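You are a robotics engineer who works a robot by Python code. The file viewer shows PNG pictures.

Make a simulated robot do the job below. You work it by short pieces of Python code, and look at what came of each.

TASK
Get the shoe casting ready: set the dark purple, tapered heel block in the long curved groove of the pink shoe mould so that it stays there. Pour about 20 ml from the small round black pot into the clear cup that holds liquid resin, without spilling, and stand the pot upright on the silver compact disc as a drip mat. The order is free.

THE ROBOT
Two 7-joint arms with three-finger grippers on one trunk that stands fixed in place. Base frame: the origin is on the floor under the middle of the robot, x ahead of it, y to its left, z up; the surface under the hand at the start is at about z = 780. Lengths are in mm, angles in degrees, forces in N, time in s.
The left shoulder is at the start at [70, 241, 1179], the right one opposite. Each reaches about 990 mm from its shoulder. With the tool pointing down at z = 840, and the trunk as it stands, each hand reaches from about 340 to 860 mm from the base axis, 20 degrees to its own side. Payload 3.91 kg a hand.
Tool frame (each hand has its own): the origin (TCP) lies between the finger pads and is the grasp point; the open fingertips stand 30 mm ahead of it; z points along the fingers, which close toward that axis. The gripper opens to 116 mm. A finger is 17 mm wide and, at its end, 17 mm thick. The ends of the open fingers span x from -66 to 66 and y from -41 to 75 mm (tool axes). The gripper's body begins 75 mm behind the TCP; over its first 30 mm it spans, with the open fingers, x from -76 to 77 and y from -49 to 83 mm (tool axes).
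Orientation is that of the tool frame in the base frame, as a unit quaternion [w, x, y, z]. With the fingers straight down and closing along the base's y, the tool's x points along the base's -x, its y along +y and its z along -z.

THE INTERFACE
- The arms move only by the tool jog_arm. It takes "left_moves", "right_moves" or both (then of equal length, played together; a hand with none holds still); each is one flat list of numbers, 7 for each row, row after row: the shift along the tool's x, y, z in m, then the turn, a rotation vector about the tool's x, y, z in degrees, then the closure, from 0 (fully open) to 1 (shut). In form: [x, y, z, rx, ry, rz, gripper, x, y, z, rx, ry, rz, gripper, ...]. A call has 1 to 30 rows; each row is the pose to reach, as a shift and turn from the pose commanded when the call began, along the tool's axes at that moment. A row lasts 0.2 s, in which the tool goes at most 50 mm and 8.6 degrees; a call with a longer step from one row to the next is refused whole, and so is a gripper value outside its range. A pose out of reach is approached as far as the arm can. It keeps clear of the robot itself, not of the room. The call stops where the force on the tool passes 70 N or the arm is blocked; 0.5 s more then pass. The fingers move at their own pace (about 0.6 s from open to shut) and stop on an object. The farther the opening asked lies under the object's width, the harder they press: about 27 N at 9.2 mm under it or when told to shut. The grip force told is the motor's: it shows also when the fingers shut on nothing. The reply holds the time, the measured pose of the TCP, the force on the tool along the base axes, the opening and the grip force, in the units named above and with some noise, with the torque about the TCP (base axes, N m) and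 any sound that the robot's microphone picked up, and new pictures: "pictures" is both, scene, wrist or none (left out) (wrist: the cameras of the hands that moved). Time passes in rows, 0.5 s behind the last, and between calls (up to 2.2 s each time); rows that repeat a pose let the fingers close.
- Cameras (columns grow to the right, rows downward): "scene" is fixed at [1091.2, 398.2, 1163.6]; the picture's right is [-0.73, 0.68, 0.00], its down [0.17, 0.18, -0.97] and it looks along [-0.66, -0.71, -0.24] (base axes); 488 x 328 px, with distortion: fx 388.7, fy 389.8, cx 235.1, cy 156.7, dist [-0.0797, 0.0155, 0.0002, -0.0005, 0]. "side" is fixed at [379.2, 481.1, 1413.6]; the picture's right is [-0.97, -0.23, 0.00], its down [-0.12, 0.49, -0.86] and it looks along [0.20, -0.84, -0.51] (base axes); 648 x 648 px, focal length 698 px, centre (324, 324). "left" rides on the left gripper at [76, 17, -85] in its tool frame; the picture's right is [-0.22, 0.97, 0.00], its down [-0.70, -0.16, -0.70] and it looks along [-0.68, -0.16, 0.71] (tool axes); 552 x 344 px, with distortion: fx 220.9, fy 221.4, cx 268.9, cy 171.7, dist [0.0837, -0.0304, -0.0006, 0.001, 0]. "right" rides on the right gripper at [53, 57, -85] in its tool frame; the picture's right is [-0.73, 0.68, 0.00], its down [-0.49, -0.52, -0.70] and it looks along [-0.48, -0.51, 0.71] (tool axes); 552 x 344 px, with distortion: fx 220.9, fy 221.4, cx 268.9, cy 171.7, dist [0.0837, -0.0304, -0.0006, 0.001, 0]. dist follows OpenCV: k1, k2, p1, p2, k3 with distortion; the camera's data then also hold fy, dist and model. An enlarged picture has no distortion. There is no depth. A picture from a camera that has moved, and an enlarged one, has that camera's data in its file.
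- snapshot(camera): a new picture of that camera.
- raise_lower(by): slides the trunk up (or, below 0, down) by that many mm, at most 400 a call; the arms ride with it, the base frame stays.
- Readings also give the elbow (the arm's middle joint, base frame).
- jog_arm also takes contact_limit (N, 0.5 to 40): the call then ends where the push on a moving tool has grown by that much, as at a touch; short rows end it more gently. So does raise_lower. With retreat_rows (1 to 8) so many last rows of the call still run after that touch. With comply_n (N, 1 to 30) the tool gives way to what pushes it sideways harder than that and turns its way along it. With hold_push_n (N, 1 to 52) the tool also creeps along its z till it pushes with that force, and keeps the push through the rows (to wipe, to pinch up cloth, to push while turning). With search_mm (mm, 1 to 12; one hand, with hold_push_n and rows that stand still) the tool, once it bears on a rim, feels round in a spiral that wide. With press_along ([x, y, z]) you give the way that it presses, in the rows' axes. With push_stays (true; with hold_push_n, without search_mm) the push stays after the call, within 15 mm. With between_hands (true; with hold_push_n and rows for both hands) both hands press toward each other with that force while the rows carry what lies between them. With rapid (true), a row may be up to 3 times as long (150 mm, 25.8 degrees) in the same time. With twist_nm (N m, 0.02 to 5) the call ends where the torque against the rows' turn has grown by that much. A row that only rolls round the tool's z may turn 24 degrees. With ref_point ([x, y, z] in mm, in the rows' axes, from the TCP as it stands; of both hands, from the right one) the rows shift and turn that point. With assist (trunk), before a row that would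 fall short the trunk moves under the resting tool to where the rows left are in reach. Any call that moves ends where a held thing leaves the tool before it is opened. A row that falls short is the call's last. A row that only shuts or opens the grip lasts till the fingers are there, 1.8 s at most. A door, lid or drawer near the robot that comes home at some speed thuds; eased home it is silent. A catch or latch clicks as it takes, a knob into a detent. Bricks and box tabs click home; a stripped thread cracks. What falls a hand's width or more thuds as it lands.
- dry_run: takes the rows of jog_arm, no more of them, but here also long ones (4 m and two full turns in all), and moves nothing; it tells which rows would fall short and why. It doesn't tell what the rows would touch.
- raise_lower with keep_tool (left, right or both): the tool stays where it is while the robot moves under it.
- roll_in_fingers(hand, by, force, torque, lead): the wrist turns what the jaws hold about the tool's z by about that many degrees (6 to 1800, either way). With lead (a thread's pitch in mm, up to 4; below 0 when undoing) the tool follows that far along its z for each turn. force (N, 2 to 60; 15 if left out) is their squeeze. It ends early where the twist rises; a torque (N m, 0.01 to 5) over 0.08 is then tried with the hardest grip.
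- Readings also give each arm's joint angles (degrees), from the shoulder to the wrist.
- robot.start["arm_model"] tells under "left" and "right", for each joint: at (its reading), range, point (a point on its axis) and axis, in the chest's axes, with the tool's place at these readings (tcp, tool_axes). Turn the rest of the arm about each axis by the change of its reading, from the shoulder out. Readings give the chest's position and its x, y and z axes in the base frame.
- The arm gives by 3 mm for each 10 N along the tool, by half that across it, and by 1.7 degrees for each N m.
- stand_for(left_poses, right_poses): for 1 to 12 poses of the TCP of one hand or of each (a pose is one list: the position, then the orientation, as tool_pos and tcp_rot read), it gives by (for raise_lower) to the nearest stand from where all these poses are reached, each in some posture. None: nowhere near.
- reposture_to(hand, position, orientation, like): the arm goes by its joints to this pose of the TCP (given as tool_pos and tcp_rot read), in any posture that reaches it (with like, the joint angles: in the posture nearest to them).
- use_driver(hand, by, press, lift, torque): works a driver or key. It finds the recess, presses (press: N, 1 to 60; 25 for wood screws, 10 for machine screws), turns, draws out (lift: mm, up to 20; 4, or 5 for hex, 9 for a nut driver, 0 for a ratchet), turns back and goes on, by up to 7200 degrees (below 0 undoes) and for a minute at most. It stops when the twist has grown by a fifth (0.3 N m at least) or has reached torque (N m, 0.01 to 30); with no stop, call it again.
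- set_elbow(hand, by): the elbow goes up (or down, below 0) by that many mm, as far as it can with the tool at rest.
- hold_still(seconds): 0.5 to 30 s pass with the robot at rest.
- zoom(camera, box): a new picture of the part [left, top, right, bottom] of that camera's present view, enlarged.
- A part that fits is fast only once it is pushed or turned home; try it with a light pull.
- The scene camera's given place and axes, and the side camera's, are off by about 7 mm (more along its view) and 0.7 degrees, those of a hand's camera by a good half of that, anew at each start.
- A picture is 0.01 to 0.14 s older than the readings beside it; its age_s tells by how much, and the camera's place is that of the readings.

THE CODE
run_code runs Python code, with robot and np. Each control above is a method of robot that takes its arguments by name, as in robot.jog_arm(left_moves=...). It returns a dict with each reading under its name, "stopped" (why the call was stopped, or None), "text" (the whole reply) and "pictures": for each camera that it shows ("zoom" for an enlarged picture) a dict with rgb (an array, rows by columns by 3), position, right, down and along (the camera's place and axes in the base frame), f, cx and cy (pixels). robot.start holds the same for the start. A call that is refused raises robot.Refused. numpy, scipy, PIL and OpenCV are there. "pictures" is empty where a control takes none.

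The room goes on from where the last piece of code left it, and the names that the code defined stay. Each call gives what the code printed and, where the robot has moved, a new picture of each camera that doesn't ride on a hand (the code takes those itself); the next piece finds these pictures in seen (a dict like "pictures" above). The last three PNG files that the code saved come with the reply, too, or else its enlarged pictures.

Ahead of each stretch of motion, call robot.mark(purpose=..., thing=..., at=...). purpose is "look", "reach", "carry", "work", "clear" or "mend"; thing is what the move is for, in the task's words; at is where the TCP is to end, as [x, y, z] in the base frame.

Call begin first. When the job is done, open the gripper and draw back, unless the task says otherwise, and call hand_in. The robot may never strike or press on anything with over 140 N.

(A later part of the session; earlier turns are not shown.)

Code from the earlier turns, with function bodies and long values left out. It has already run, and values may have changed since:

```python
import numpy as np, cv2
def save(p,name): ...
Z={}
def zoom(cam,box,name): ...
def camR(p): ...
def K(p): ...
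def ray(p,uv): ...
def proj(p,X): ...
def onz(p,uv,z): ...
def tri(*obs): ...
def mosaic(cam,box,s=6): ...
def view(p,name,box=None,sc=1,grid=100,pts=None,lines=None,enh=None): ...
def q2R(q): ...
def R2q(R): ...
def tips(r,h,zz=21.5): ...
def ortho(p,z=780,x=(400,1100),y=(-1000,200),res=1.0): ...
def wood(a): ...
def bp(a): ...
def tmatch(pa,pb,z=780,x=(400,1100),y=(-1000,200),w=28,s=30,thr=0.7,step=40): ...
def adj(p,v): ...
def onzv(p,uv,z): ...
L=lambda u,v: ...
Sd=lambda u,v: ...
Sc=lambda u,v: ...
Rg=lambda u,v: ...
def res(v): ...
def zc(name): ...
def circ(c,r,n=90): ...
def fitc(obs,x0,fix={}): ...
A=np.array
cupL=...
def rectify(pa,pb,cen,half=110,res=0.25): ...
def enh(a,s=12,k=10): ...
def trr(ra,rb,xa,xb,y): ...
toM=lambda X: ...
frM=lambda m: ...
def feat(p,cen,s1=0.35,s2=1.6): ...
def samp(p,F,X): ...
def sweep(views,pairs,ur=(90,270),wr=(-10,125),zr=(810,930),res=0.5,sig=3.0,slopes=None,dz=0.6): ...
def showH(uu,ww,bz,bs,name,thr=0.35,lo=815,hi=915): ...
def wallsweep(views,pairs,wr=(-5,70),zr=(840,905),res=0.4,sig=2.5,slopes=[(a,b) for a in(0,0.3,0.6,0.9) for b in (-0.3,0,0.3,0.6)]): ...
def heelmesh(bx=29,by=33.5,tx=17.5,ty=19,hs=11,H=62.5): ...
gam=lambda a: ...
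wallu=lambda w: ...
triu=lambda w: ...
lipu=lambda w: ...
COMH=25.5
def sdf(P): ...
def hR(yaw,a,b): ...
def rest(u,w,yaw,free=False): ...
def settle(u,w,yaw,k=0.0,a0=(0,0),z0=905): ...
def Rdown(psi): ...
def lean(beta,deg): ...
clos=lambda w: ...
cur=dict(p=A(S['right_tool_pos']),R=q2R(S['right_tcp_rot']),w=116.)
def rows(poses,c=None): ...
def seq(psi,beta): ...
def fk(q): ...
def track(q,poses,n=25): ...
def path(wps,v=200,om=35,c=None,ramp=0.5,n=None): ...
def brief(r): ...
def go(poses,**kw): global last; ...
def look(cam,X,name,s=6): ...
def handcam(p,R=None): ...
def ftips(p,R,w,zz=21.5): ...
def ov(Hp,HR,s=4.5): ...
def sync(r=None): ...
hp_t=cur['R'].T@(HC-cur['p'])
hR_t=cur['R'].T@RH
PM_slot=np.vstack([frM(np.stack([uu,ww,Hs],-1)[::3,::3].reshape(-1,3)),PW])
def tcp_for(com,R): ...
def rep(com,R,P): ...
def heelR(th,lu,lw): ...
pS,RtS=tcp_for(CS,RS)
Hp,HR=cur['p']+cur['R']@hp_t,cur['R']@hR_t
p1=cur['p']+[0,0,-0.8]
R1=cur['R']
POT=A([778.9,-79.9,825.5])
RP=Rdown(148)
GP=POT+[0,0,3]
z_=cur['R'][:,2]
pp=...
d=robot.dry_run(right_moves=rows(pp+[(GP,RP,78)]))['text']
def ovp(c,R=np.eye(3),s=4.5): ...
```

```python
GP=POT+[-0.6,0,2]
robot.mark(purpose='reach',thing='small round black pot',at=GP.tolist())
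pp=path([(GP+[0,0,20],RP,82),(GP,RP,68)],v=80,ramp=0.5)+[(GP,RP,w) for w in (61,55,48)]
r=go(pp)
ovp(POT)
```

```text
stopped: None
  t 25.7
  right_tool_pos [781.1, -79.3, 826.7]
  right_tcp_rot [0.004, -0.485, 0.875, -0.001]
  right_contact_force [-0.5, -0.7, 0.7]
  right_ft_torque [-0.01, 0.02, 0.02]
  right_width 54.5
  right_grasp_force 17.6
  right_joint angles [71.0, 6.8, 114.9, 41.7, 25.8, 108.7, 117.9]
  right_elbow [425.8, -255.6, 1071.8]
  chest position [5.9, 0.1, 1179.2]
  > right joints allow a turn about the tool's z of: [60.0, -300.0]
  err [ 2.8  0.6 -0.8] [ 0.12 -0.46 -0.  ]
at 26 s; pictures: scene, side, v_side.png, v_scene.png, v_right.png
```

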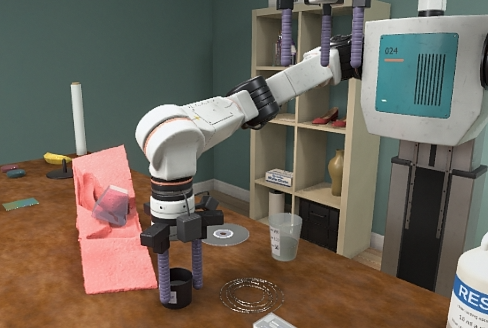

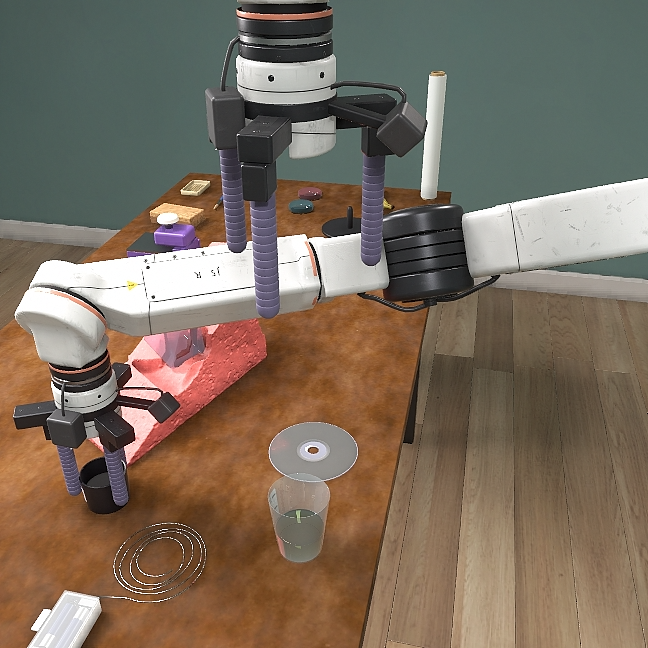

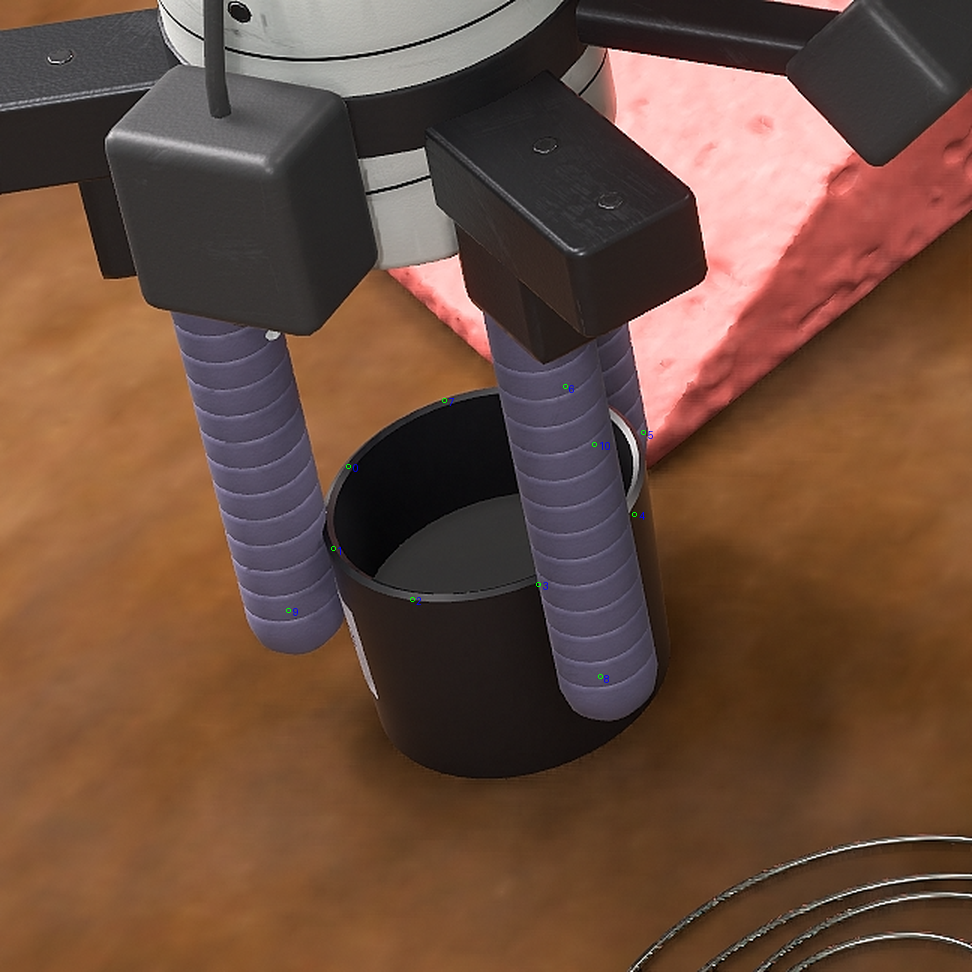

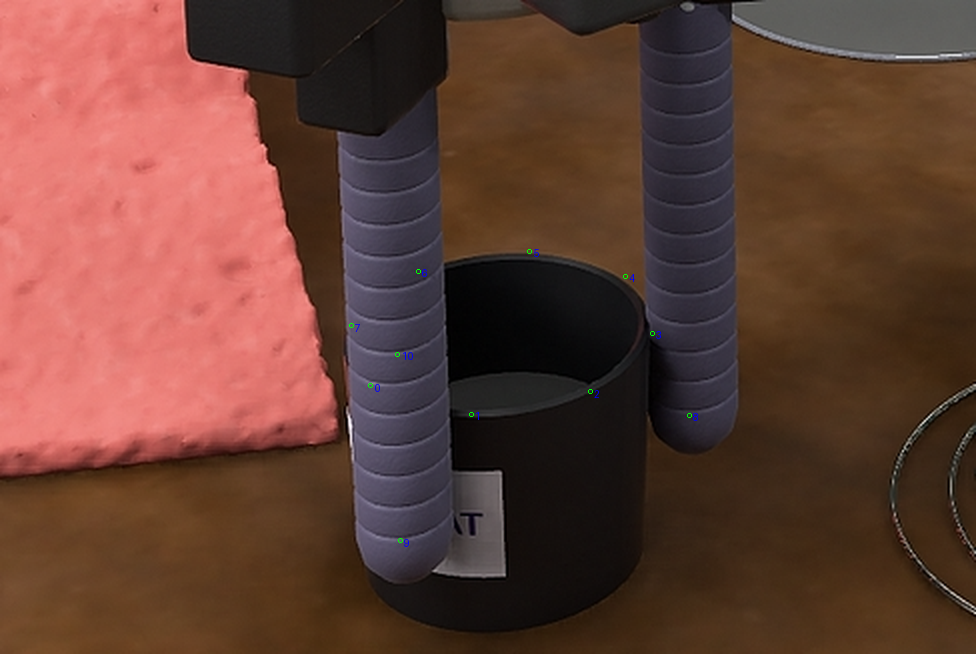

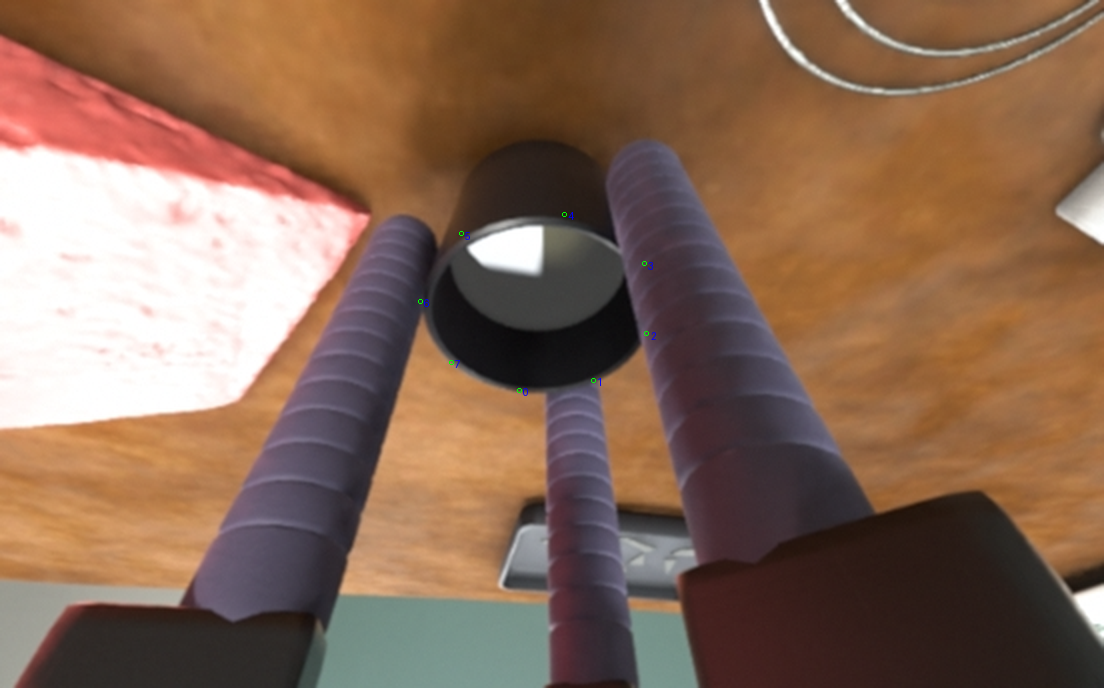

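```python
sync()
RIM_T=A([0,0,1.2]); LIP_T=A([0,-27.5,1.2])
def potV(phi,fl=3.0):
    zs=np.linspace(fl,45,200); ri=23.6+(25.6-23.6)*zs/45
    xs=25.6-(45-zs)/np.tan(np.radians(phi)); c=np.clip(xs/ri,-1,1)
    return np.trapezoid(ri**2*(np.arccos(c)-c*np.sqrt(1-c*c)),zs)/1000
for fl in (2,3,4):
    V0=np.pi*24.1**2*(21.8-fl)/1000; print(fl,round(V0,1),[(a,round(V0-potV(a,fl),1)) for a in (40,45,50,55,60,62,64,66,68)])
CUP=A([529.3,-60.4,860.5]); BETA=310; PSI=130; bv=A([np.cos(np.radians(BETA)),np.sin(np.radians(BETA)),0])
body=np.vstack([circ([0,0,1.2+h],28-2*h/45,60) for h in np.linspace(0,45,20)]+[circ([35.8*np.cos(a),35.8*np.sin(a),z],8.5,14) for a in np.radians([90,210,330]) for z in np.arange(-70,31,4)]+[circ([0,0,z],55,50) for z in (-70,-100,-130)])
def cupclear(p,R):
    X=p+body@R.T-CUP; rr=np.hypot(X[:,0],X[:,1]); return float(np.hypot(rr-33.5,np.maximum(X[:,2],0)).min())
def pourpose(phi,off=-4):
    R=lean(BETA,phi)@Rdown(PSI); h=np.interp(phi,[30,42,50,58,66,75],[46,38,31,25,21,18])
    return CUP+bv*off+[0,0,h]-R@LIP_T,R,48
print([(a,round(cupclear(*pourpose(a)[:2]),1)) for a in range(30,76,4)])
p0,R0_,_=pourpose(32); print(p0)
pp=path([(cur['p']+[-4,0,60],cur['R'],48),(A([680,-75,925.]),lean(BETA,14)@Rdown(140),48),(p0+[70,-12,10],lean(BETA,27)@Rdown(132),48),(p0,R0_,48)],v=100,om=15,ramp=1.0)
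print(len(pp),[round(cupclear(p,R)) for p,R,w in pp])
LT=tips(last,'left'); print([round(float(np.linalg.norm(LT-(p-R[:,2]*225),axis=1).min())) for p,R,w in pp])
print(robot.dry_run(right_moves=rows(pp+[pourpose(50),pourpose(70),pourpose(32),([553.6,-222,900],Rdown(142),48),([553.6,-222,827],Rdown(142),48)]))['text'])
q=look('scene',CUP-[0,0,35],'cup0c'); q2=look('side',CUP-[0,0,35],'cup0s')
view(q,'v1',sc=2,grid=0,pts=proj(q,np.vstack([circ(CUP,34,9)[:8],circ(cupL[:3],cupL[3],9)[:8]])))
```

```text
2 36.1 [(40, np.float64(-4.1)), (45, np.float64(3.1)), (50, np.float64(9.7)), (55, np.float64(15.5)), (60, np.float64(20.5)), (62, np.float64(22.3)), (64, np.float64(24.0)), (66, np.float64(25.6)), (68, np.float64(27.1))]
3 34.3 [(40, np.float64(-4.2)), (45, np.float64(2.9)), (50, np.float64(9.2)), (55, np.float64(14.8)), (60, np.float64(19.5)), (62, np.float64(21.3)), (64, np.float64(22.9)), (66, np.float64(24.4)), (68, np.float64(25.8))]
4 32.5 [(40, np.float64(-4.2)), (45, np.float64(2.6)), (50, np.float64(8.7)), (55, np.float64(14.0)), (60, np.float64(18.5)), (62, np.float64(20.2)), (64, np.float64(21.7)), (66, np.float64(23.1)), (68, np.float64(24.4))]
[(30, 9.1), (34, 7.5), (38, 6.2), (42, 5.8), (46, 5.8), (50, 6.2), (54, 6.6), (58, 6.8), (62, 7.7), (66, 8.3), (70, 9.5), (74, 10.5)]
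[512.15 -39.96 920.76]
22 [168, 169, 170, 172, 167, 155, 140, 124, 109, 95, 78, 61, 46, 33, 24, 17, 13, 13, 12, 10, 9, 8]
[240, 237, 232, 224, 215, 205, 195, 186, 178, 169, 161, 153, 145, 137, 129, 122, 117, 113, 111, 111, 111, 111]
every row is in reach
at 26 s; pictures: scene, side, v1.png
```

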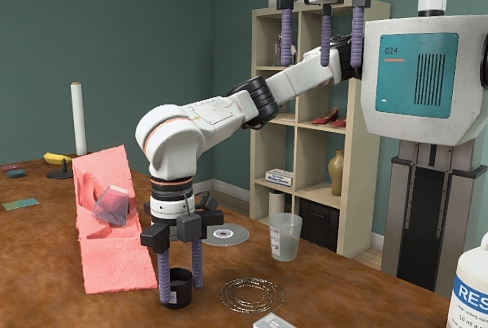

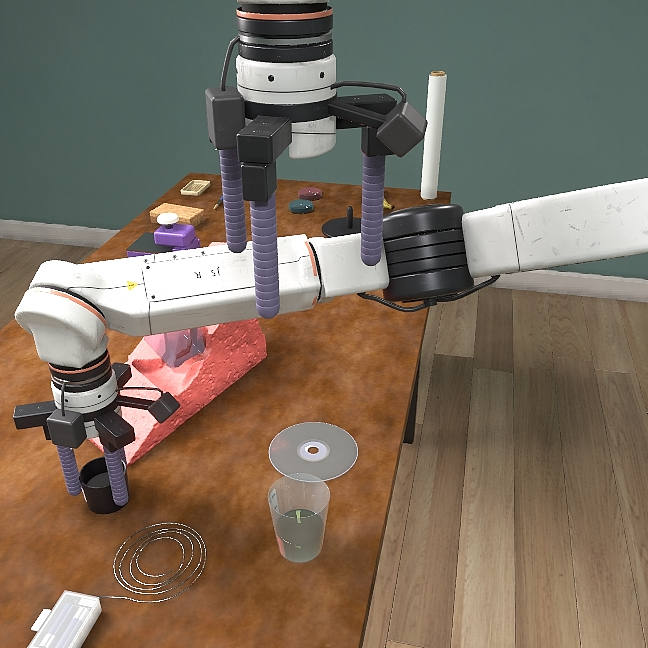

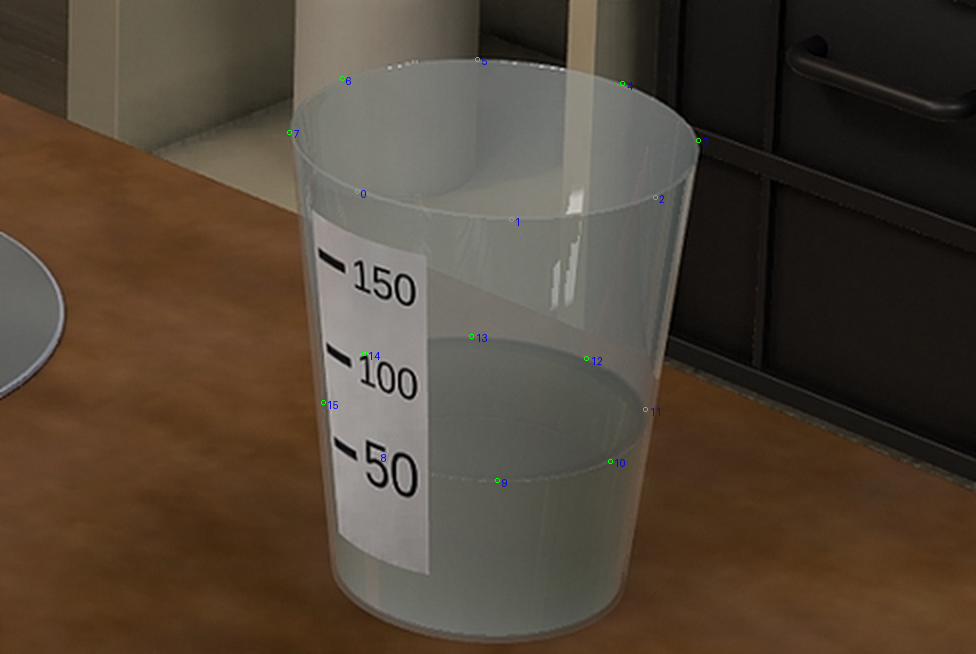

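```python
p0,R0_,_=pourpose(31); p0=p0+[0,0,4]
pp=path([(cur['p']+[-4,0,60],cur['R'],48),(A([680,-75,925.]),lean(BETA,12)@Rdown(140),48),(p0+[70,-12,10],lean(BETA,26)@Rdown(132),48),(p0,R0_,48)],v=100,om=15,ramp=1.0)
robot.mark(purpose='carry',thing='small round black pot',at=p0.tolist())
r=go(pp); sync()
ovp(cur['p']+cur['R']@RIM_T,cur['R'],s=2.5)
```

```text
stopped: None
  t 31.0
  right_tool_pos [511.2, -40.2, 926.1]
  right_tcp_rot [-0.093, -0.33, 0.906, 0.248]
  right_contact_force [0.3, -0.4, -1.0]
  right_ft_torque [-0.04, 0.01, -0.01]
  right_width 54.5
  right_grasp_force 17.5
  right_joint angles [48.9, 28.3, 134.2, 102.3, 38.4, 133.3, 153.8]
  right_elbow [339.7, -397.5, 974.2]
  chest position [4.1, -1.4, 1180.1]
  > right joints allow a turn about the tool's z of: [40.0, -340.0]
  err [-0.77 -0.45  1.07] [-0.39  0.03  0.1 ]
at 33 s; pictures: scene, side, v_side.png, v_scene.png, v_right.png
```

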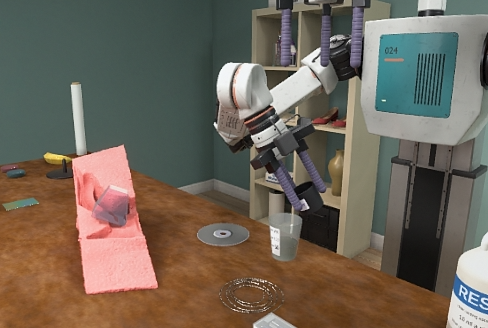

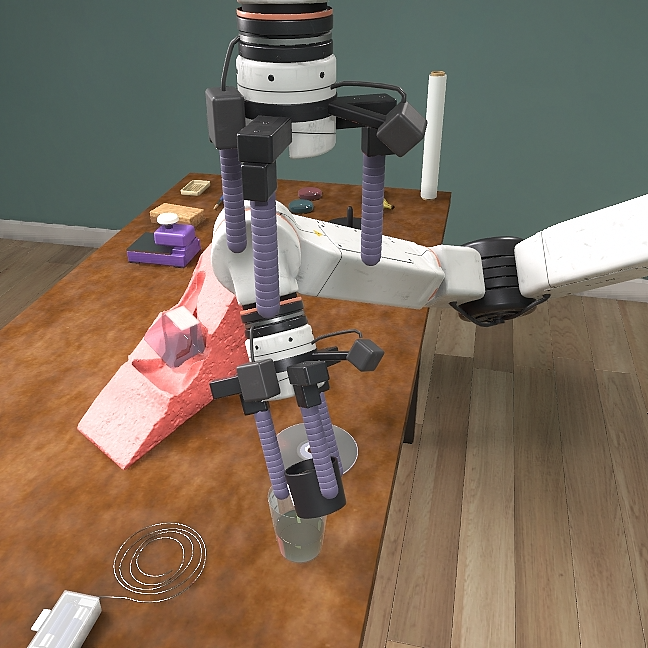

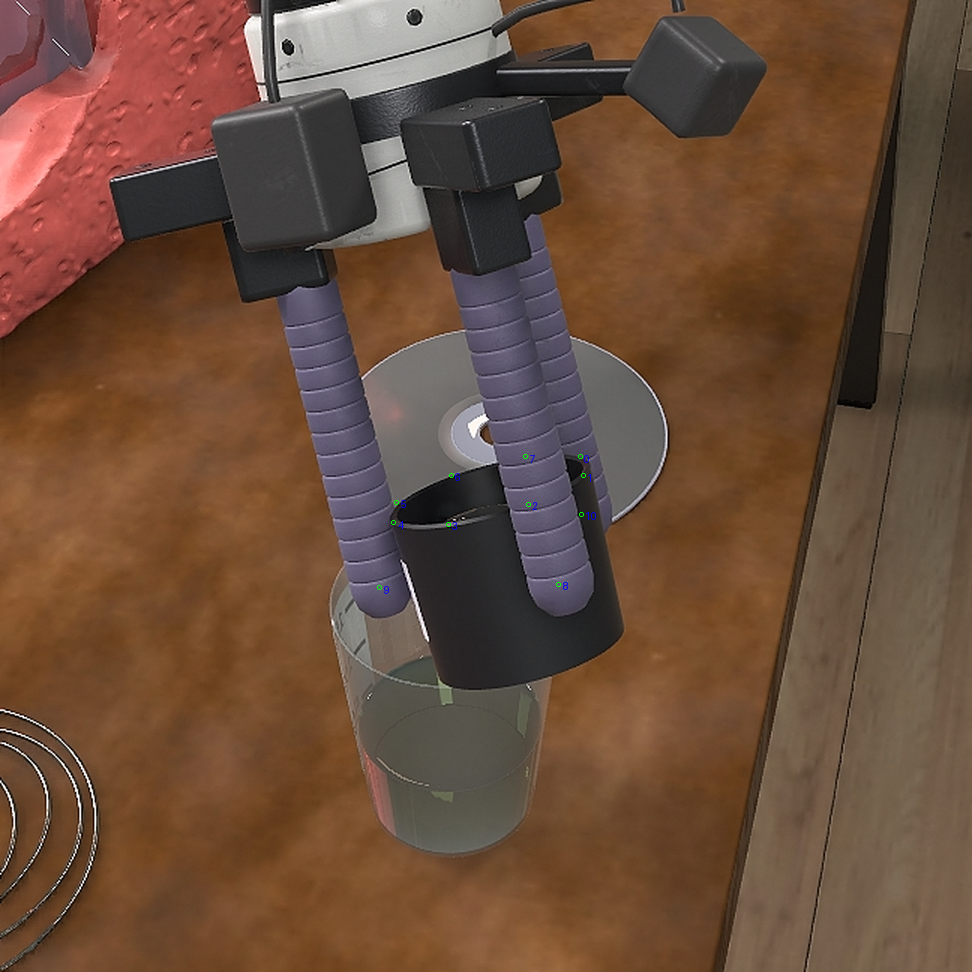

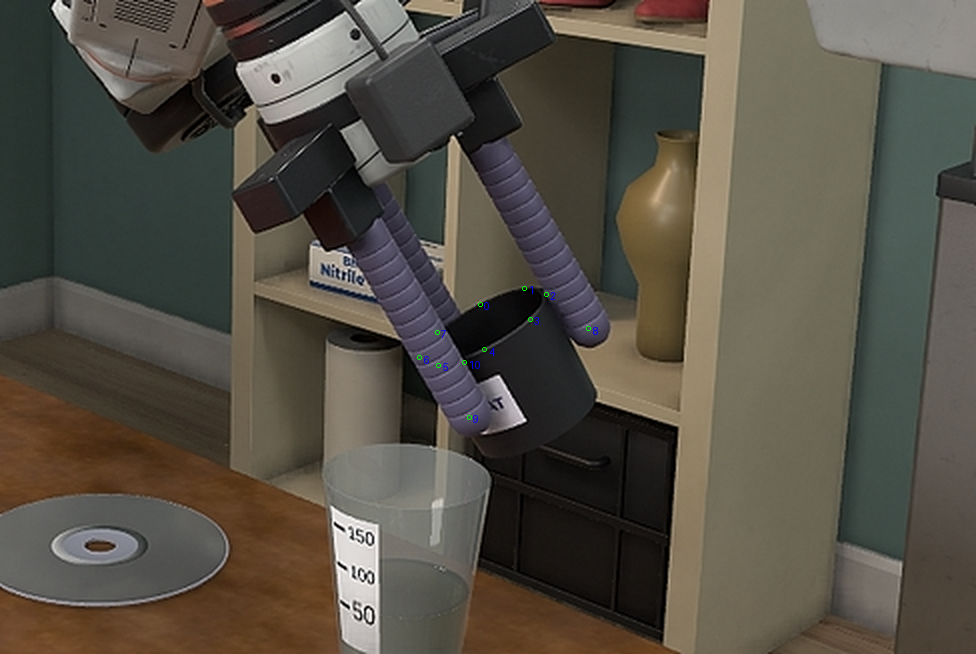

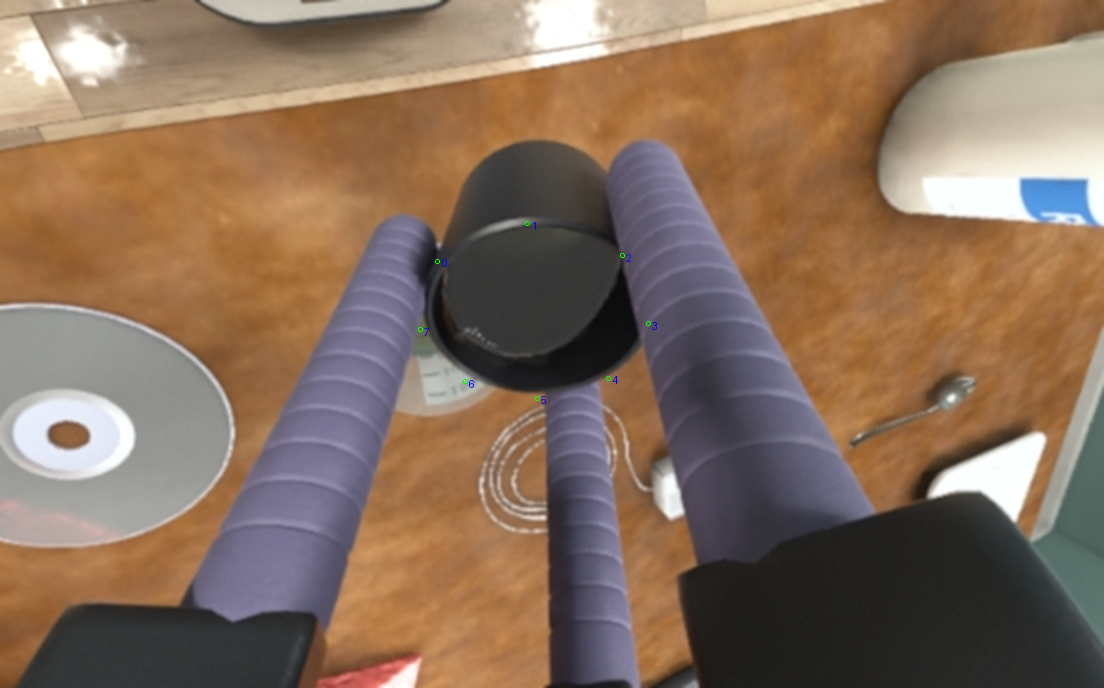

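```python
def pourpose(phi,off=-2):
    R=lean(BETA,phi)@Rdown(PSI); h=np.interp(phi,[30,42,50,58,66,75],[48,39,33,27,22,19])
    return CUP+bv*off+[0,0,h]-R@LIP_T,R,48
print([(a,round(cupclear(*pourpose(a)[:2]),1)) for a in range(30,76,4)])
print(track(last['right_joint angles'],[pourpose(56),pourpose(66)]))
angs=[32,34,36.5,39,41,42.7,44.2,45.6,47,48.4,49.8,51.2,52.6,54,55.2,56]
pp=[pourpose(a) for a in angs]
d=robot.dry_run(right_moves=rows(pp))['text']; print(d)
rc_=lambda z:27.2+(33.2-27.2)*(z-811.5)/49
def zfor(ml):
    zs=np.linspace(811.5,840,500); V=np.r_[0,np.cumsum(np.pi*rc_(zs[1:])**2*np.diff(zs))]/1000; return np.interp(ml,V,zs)
def level():
    for cam,sc in (('scene',2.5),('side',1.5)):
        q=look(cam,CUP-[0,0,30],'cup_'+cam); a0=np.arctan2(*(q['position']-CUP)[[1,0]]); pts={}
        for k,(da,sfx) in enumerate(((0.15,''),(np.pi-0.5,"'"))):
            for ml in (0,10,15,20,25,30):
                z=zfor(ml); pts[str(ml)+sfx]=proj(q,[529.4+rc_(z)*np.cos(a0+da),-60.3+rc_(z)*np.sin(a0+da),z])[0]
        view(q,'v_'+cam,sc=sc,grid=0,pts=pts)
    q=robot.zoom(camera='right',box=[170,90,354,220])['pictures']['zoom']; view(q,'v_right',sc=2,grid=0,enh=gam)
if 'every row' in d:
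    robot.mark(purpose='work',thing='pour from the small round black pot into the clear cup',at=pp[-1][0].tolist())
    r=go(pp); print('tilt',np.degrees(np.arccos(-q2R(r['right_tcp_rot'])[2,2]))); level()
```

```text
[(30, 11.5), (34, 9.7), (38, 7.9), (42, 6.6), (46, 6.1), (50, 6.6), (54, 7.2), (58, 7.5), (62, 8.2), (66, 8.5), (70, 9.8), (74, 11.0)]
[(array([ 40.82,  25.41, 143.51,  89.03,  53.  , 133.  , 143.62]), array([ 313.87, -383.04,  935.68]), np.float64(0.4215619935957864)), (array([ 38.8 ,  23.96, 145.57,  83.34,  58.29, 134.41, 139.3 ]), array([ 307.65, -375.2 ,  925.27]), np.float64(0.3876244632030711))]
every row is in reach
stopped: None
  t 39.0
  right_tool_pos [519.0, -49.0, 911.3]
  right_tcp_rot [-0.16, -0.303, 0.828, 0.445]
  right_contact_force [0.6, 0.4, -0.8]
  right_ft_torque [-0.02, -0.04, -0.01]
  right_width 54.5
  right_grasp_force 16.9
  right_joint angles [47.6, 32.7, 131.1, 89.9, 71.1, 118.5, 149.9]
  right_elbow [324.3, -420.2, 976.8]
  chest position [4.8, -1.4, 1179.9]
  > right joints allow a turn about the tool's z of: [30.0, -320.0]
  err [ 0.23 -1.15 -1.17] [0.49 0.06 0.06]
tilt 56.41284275071132
at 41 s; pictures: scene, side, v_scene.png, v_side.png, v_right.png
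```

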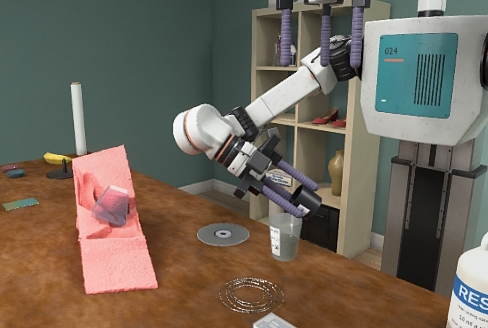

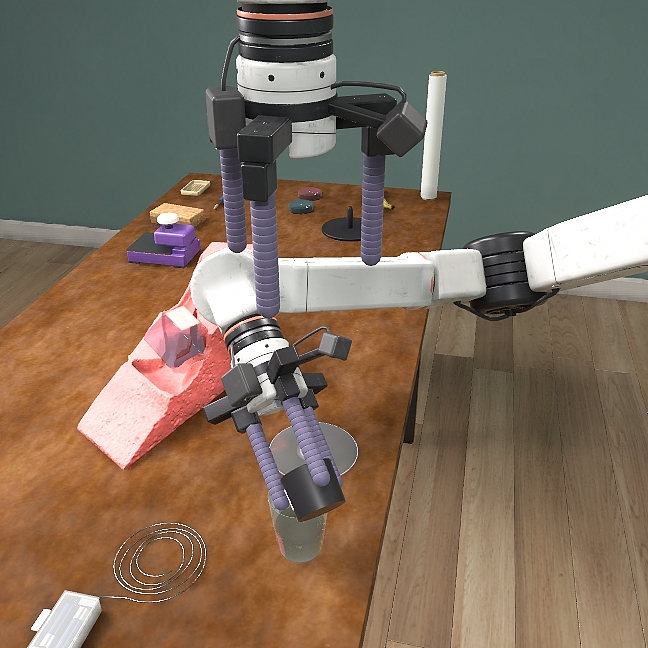

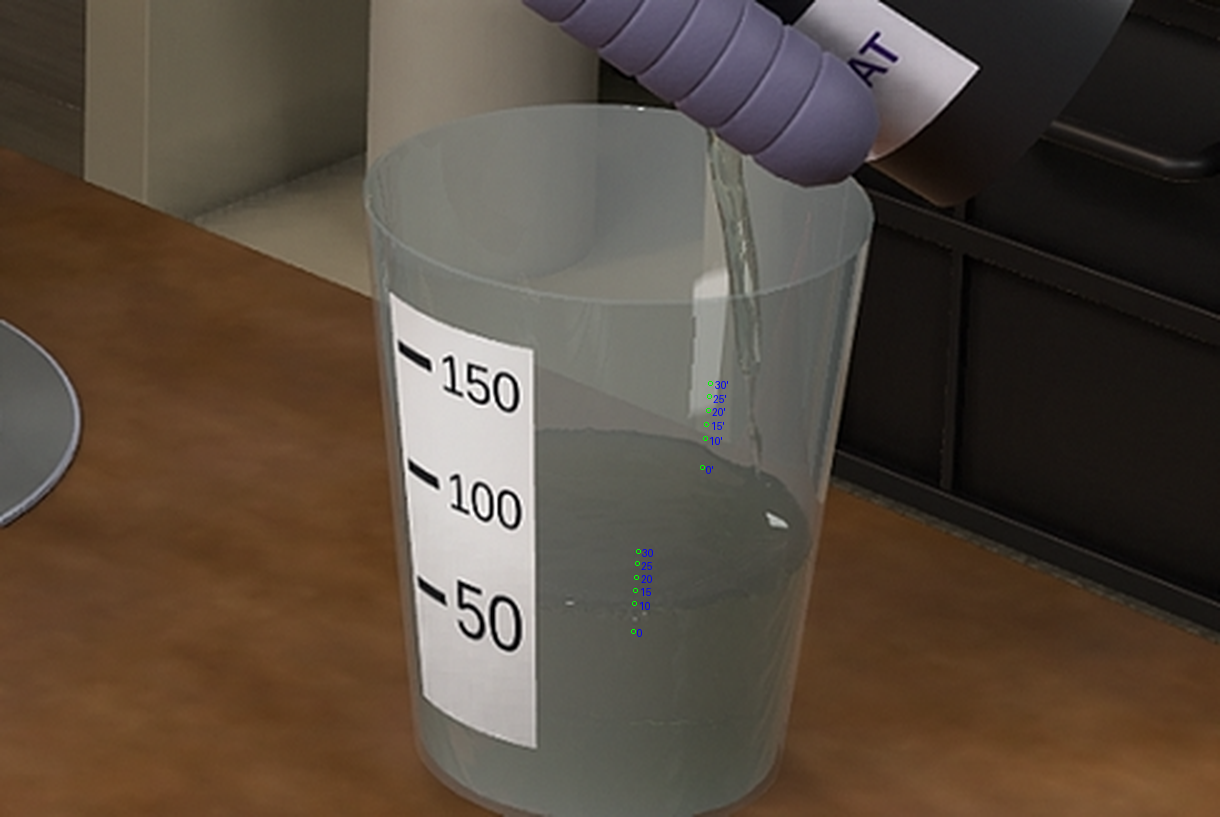

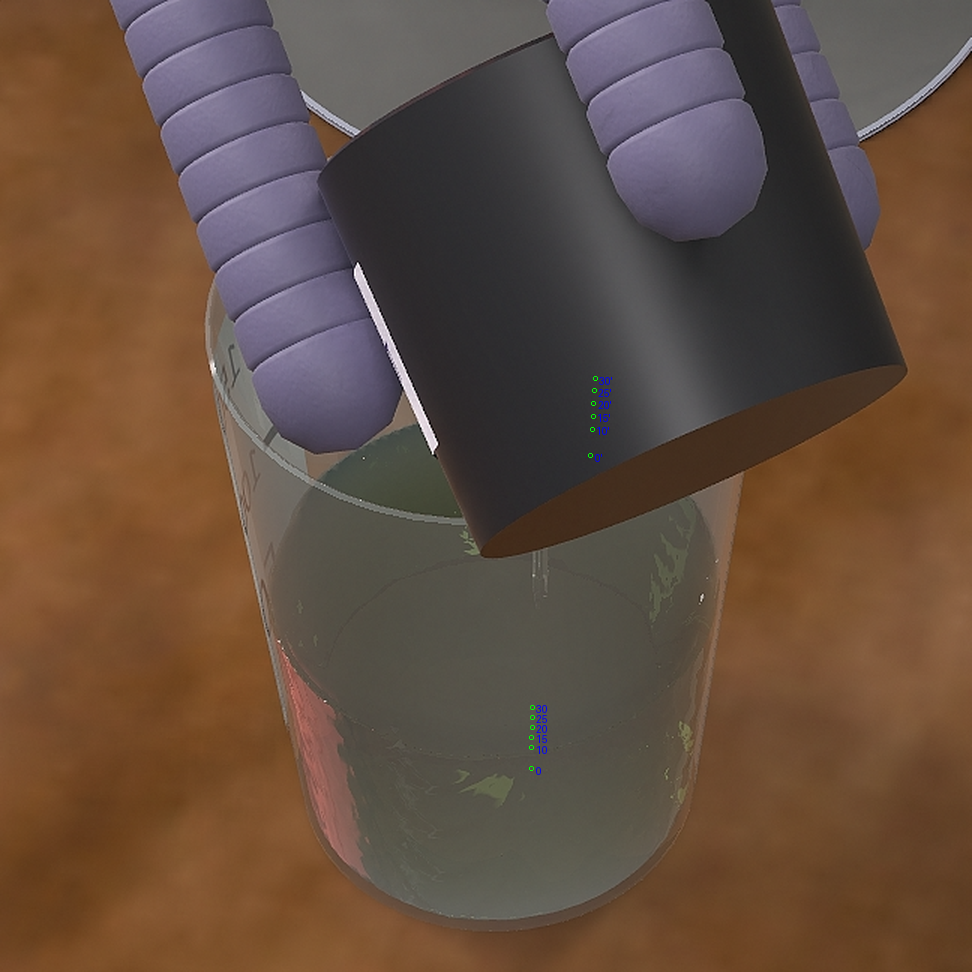

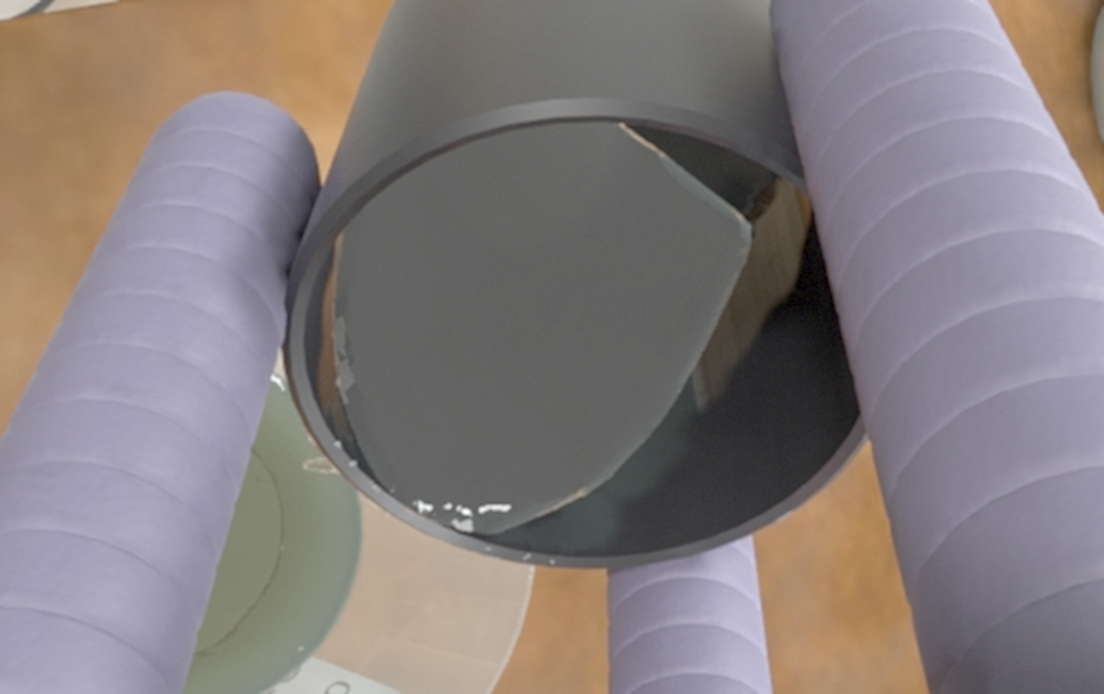

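```python
level()
```

```text
at 42 s; pictures: v_scene.png, v_side.png, v_right.png
```

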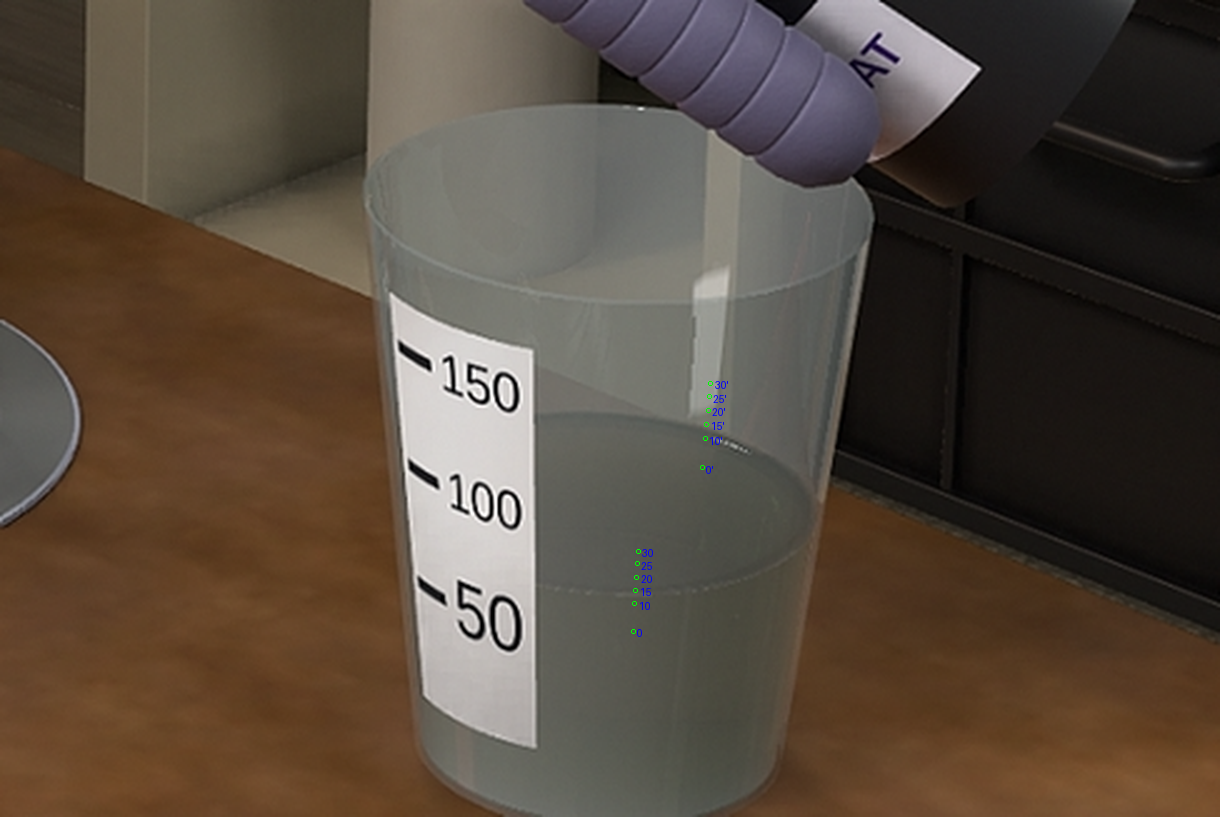

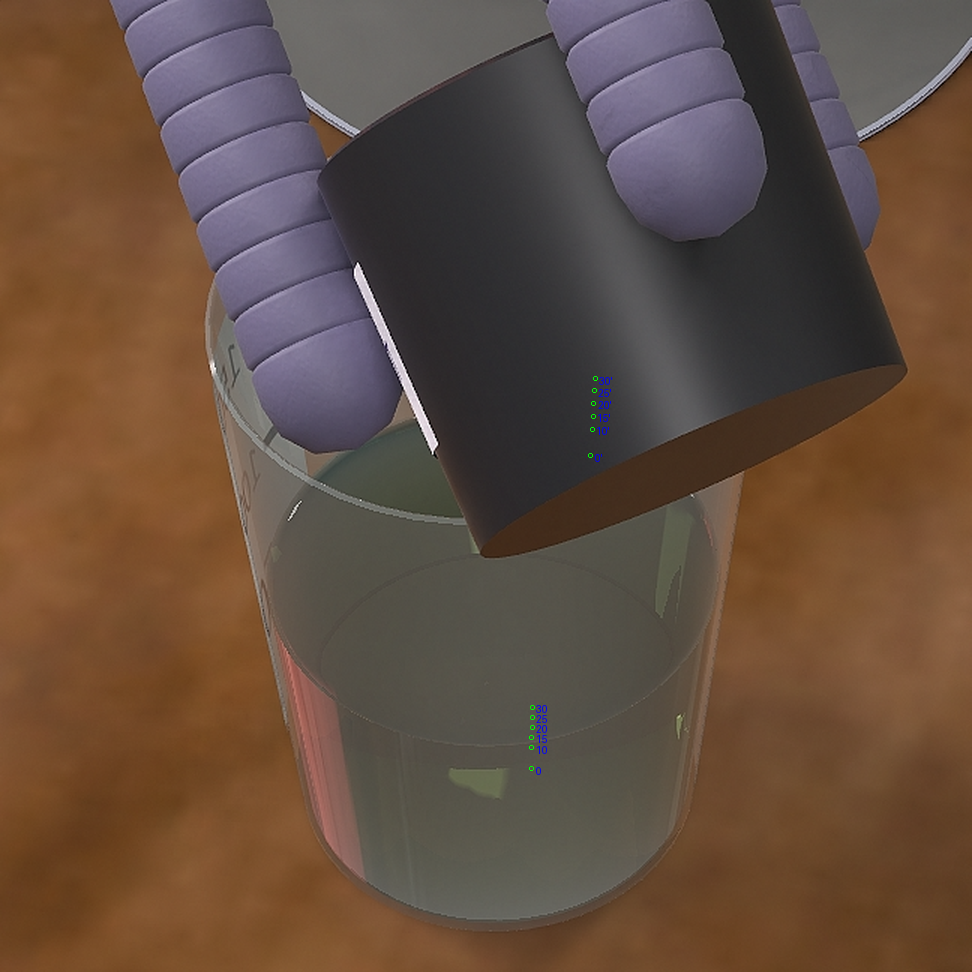

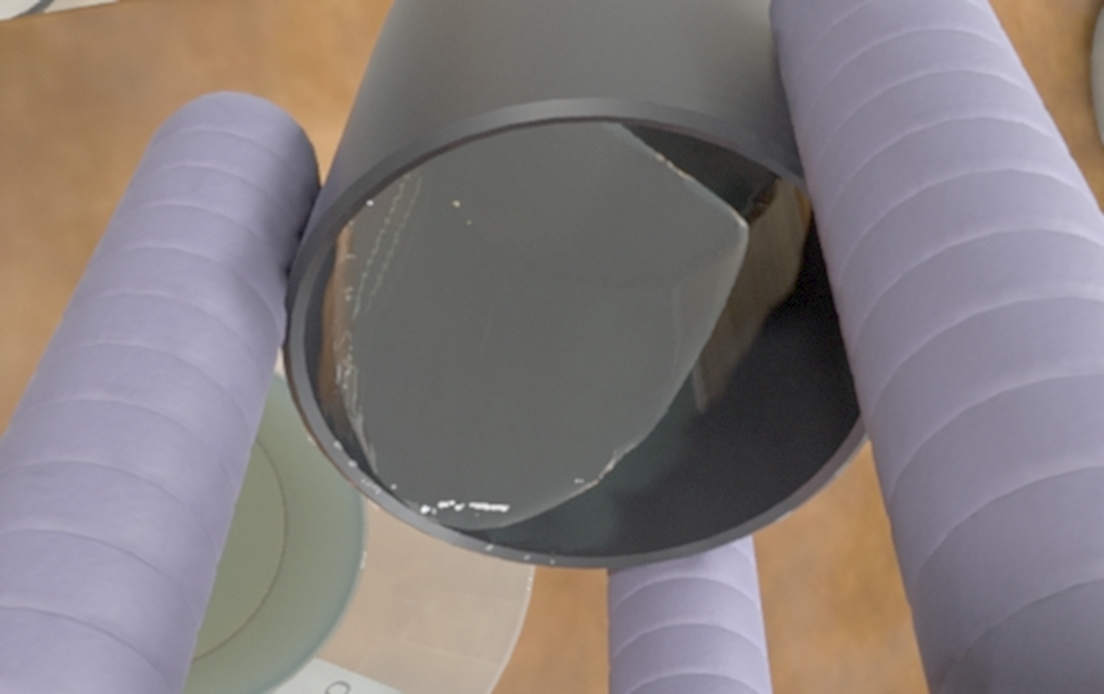

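```python
def pp2(a,off,dz):
    p,R,w=pourpose(a,off); return p+[0,0,dz],R,w
pp=[pp2(a,o,dz) for a,o,dz in [(56.3,-0.5,0.5),(57,2,1),(58.2,4.5,2),(59.6,6.3,2.5),(61,7,2.5),(62,7,2.5),(62.5,7,2.5)]]
print([round(cupclear(p,R),1) for p,R,w in pp])
robot.mark(purpose='work',thing='pour from the small round black pot into the clear cup',at=pp[-1][0].tolist())
r=go(pp); print('tilt',np.degrees(np.arccos(-q2R(r['right_tcp_rot'])[2,2])))
q=look('scene',CUP-[0,0,30],'x'); view(q,'v1',sc=1.5,grid=0)
```

```text
[7.1, 6.3, 6.5, 7.0, 7.1, 7.2, 7.2]
stopped: None
  t 43.6
  right_tool_pos [526.1, -57.0, 911.8]
  right_tcp_rot [-0.177, -0.29, 0.804, 0.488]
  right_contact_force [-0.5, 0.3, -0.9]
  right_ft_torque [-0.04, -0.01, -0.02]
  right_width 54.5
  right_grasp_force 17.2
  right_joint angles [48.4, 33.4, 129.2, 85.3, 78.2, 118.0, 146.4]
  right_elbow [325.2, -424.2, 980.7]
  chest position [4.9, -1.4, 1180.4]
  > right joints allow a turn about the tool's z of: [30.0, -310.0]
  err [-0.22 -0.15 -0.33] [-0.02  0.1  -0.28]
tilt 62.545241656770244
at 44 s; pictures: scene, side, v1.png
```

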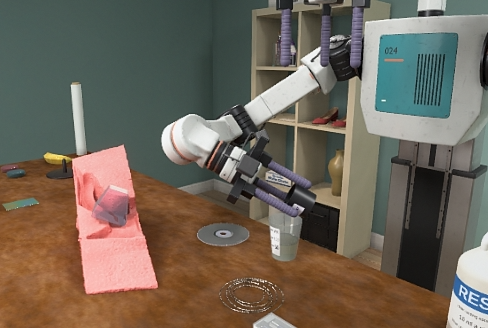

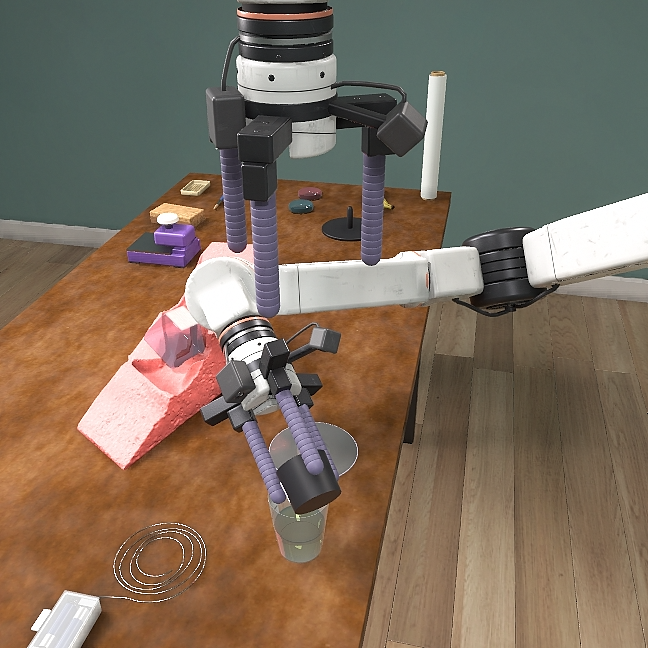

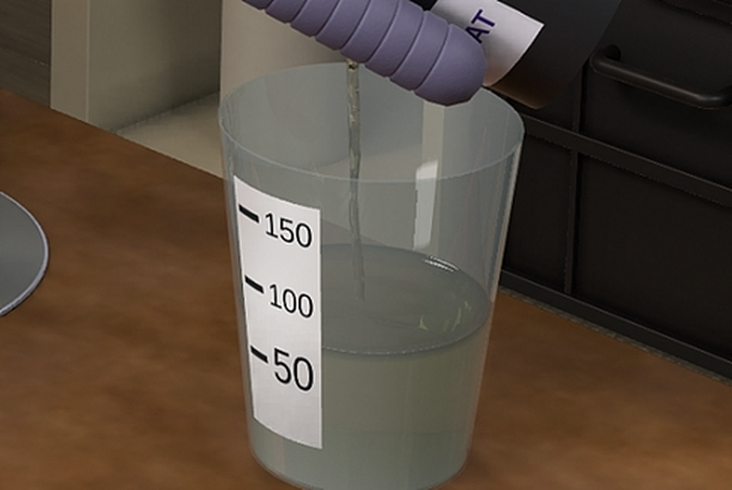

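```python
level()
```

```text
at 48 s; pictures: v_scene.png, v_side.png, v_right.png
```

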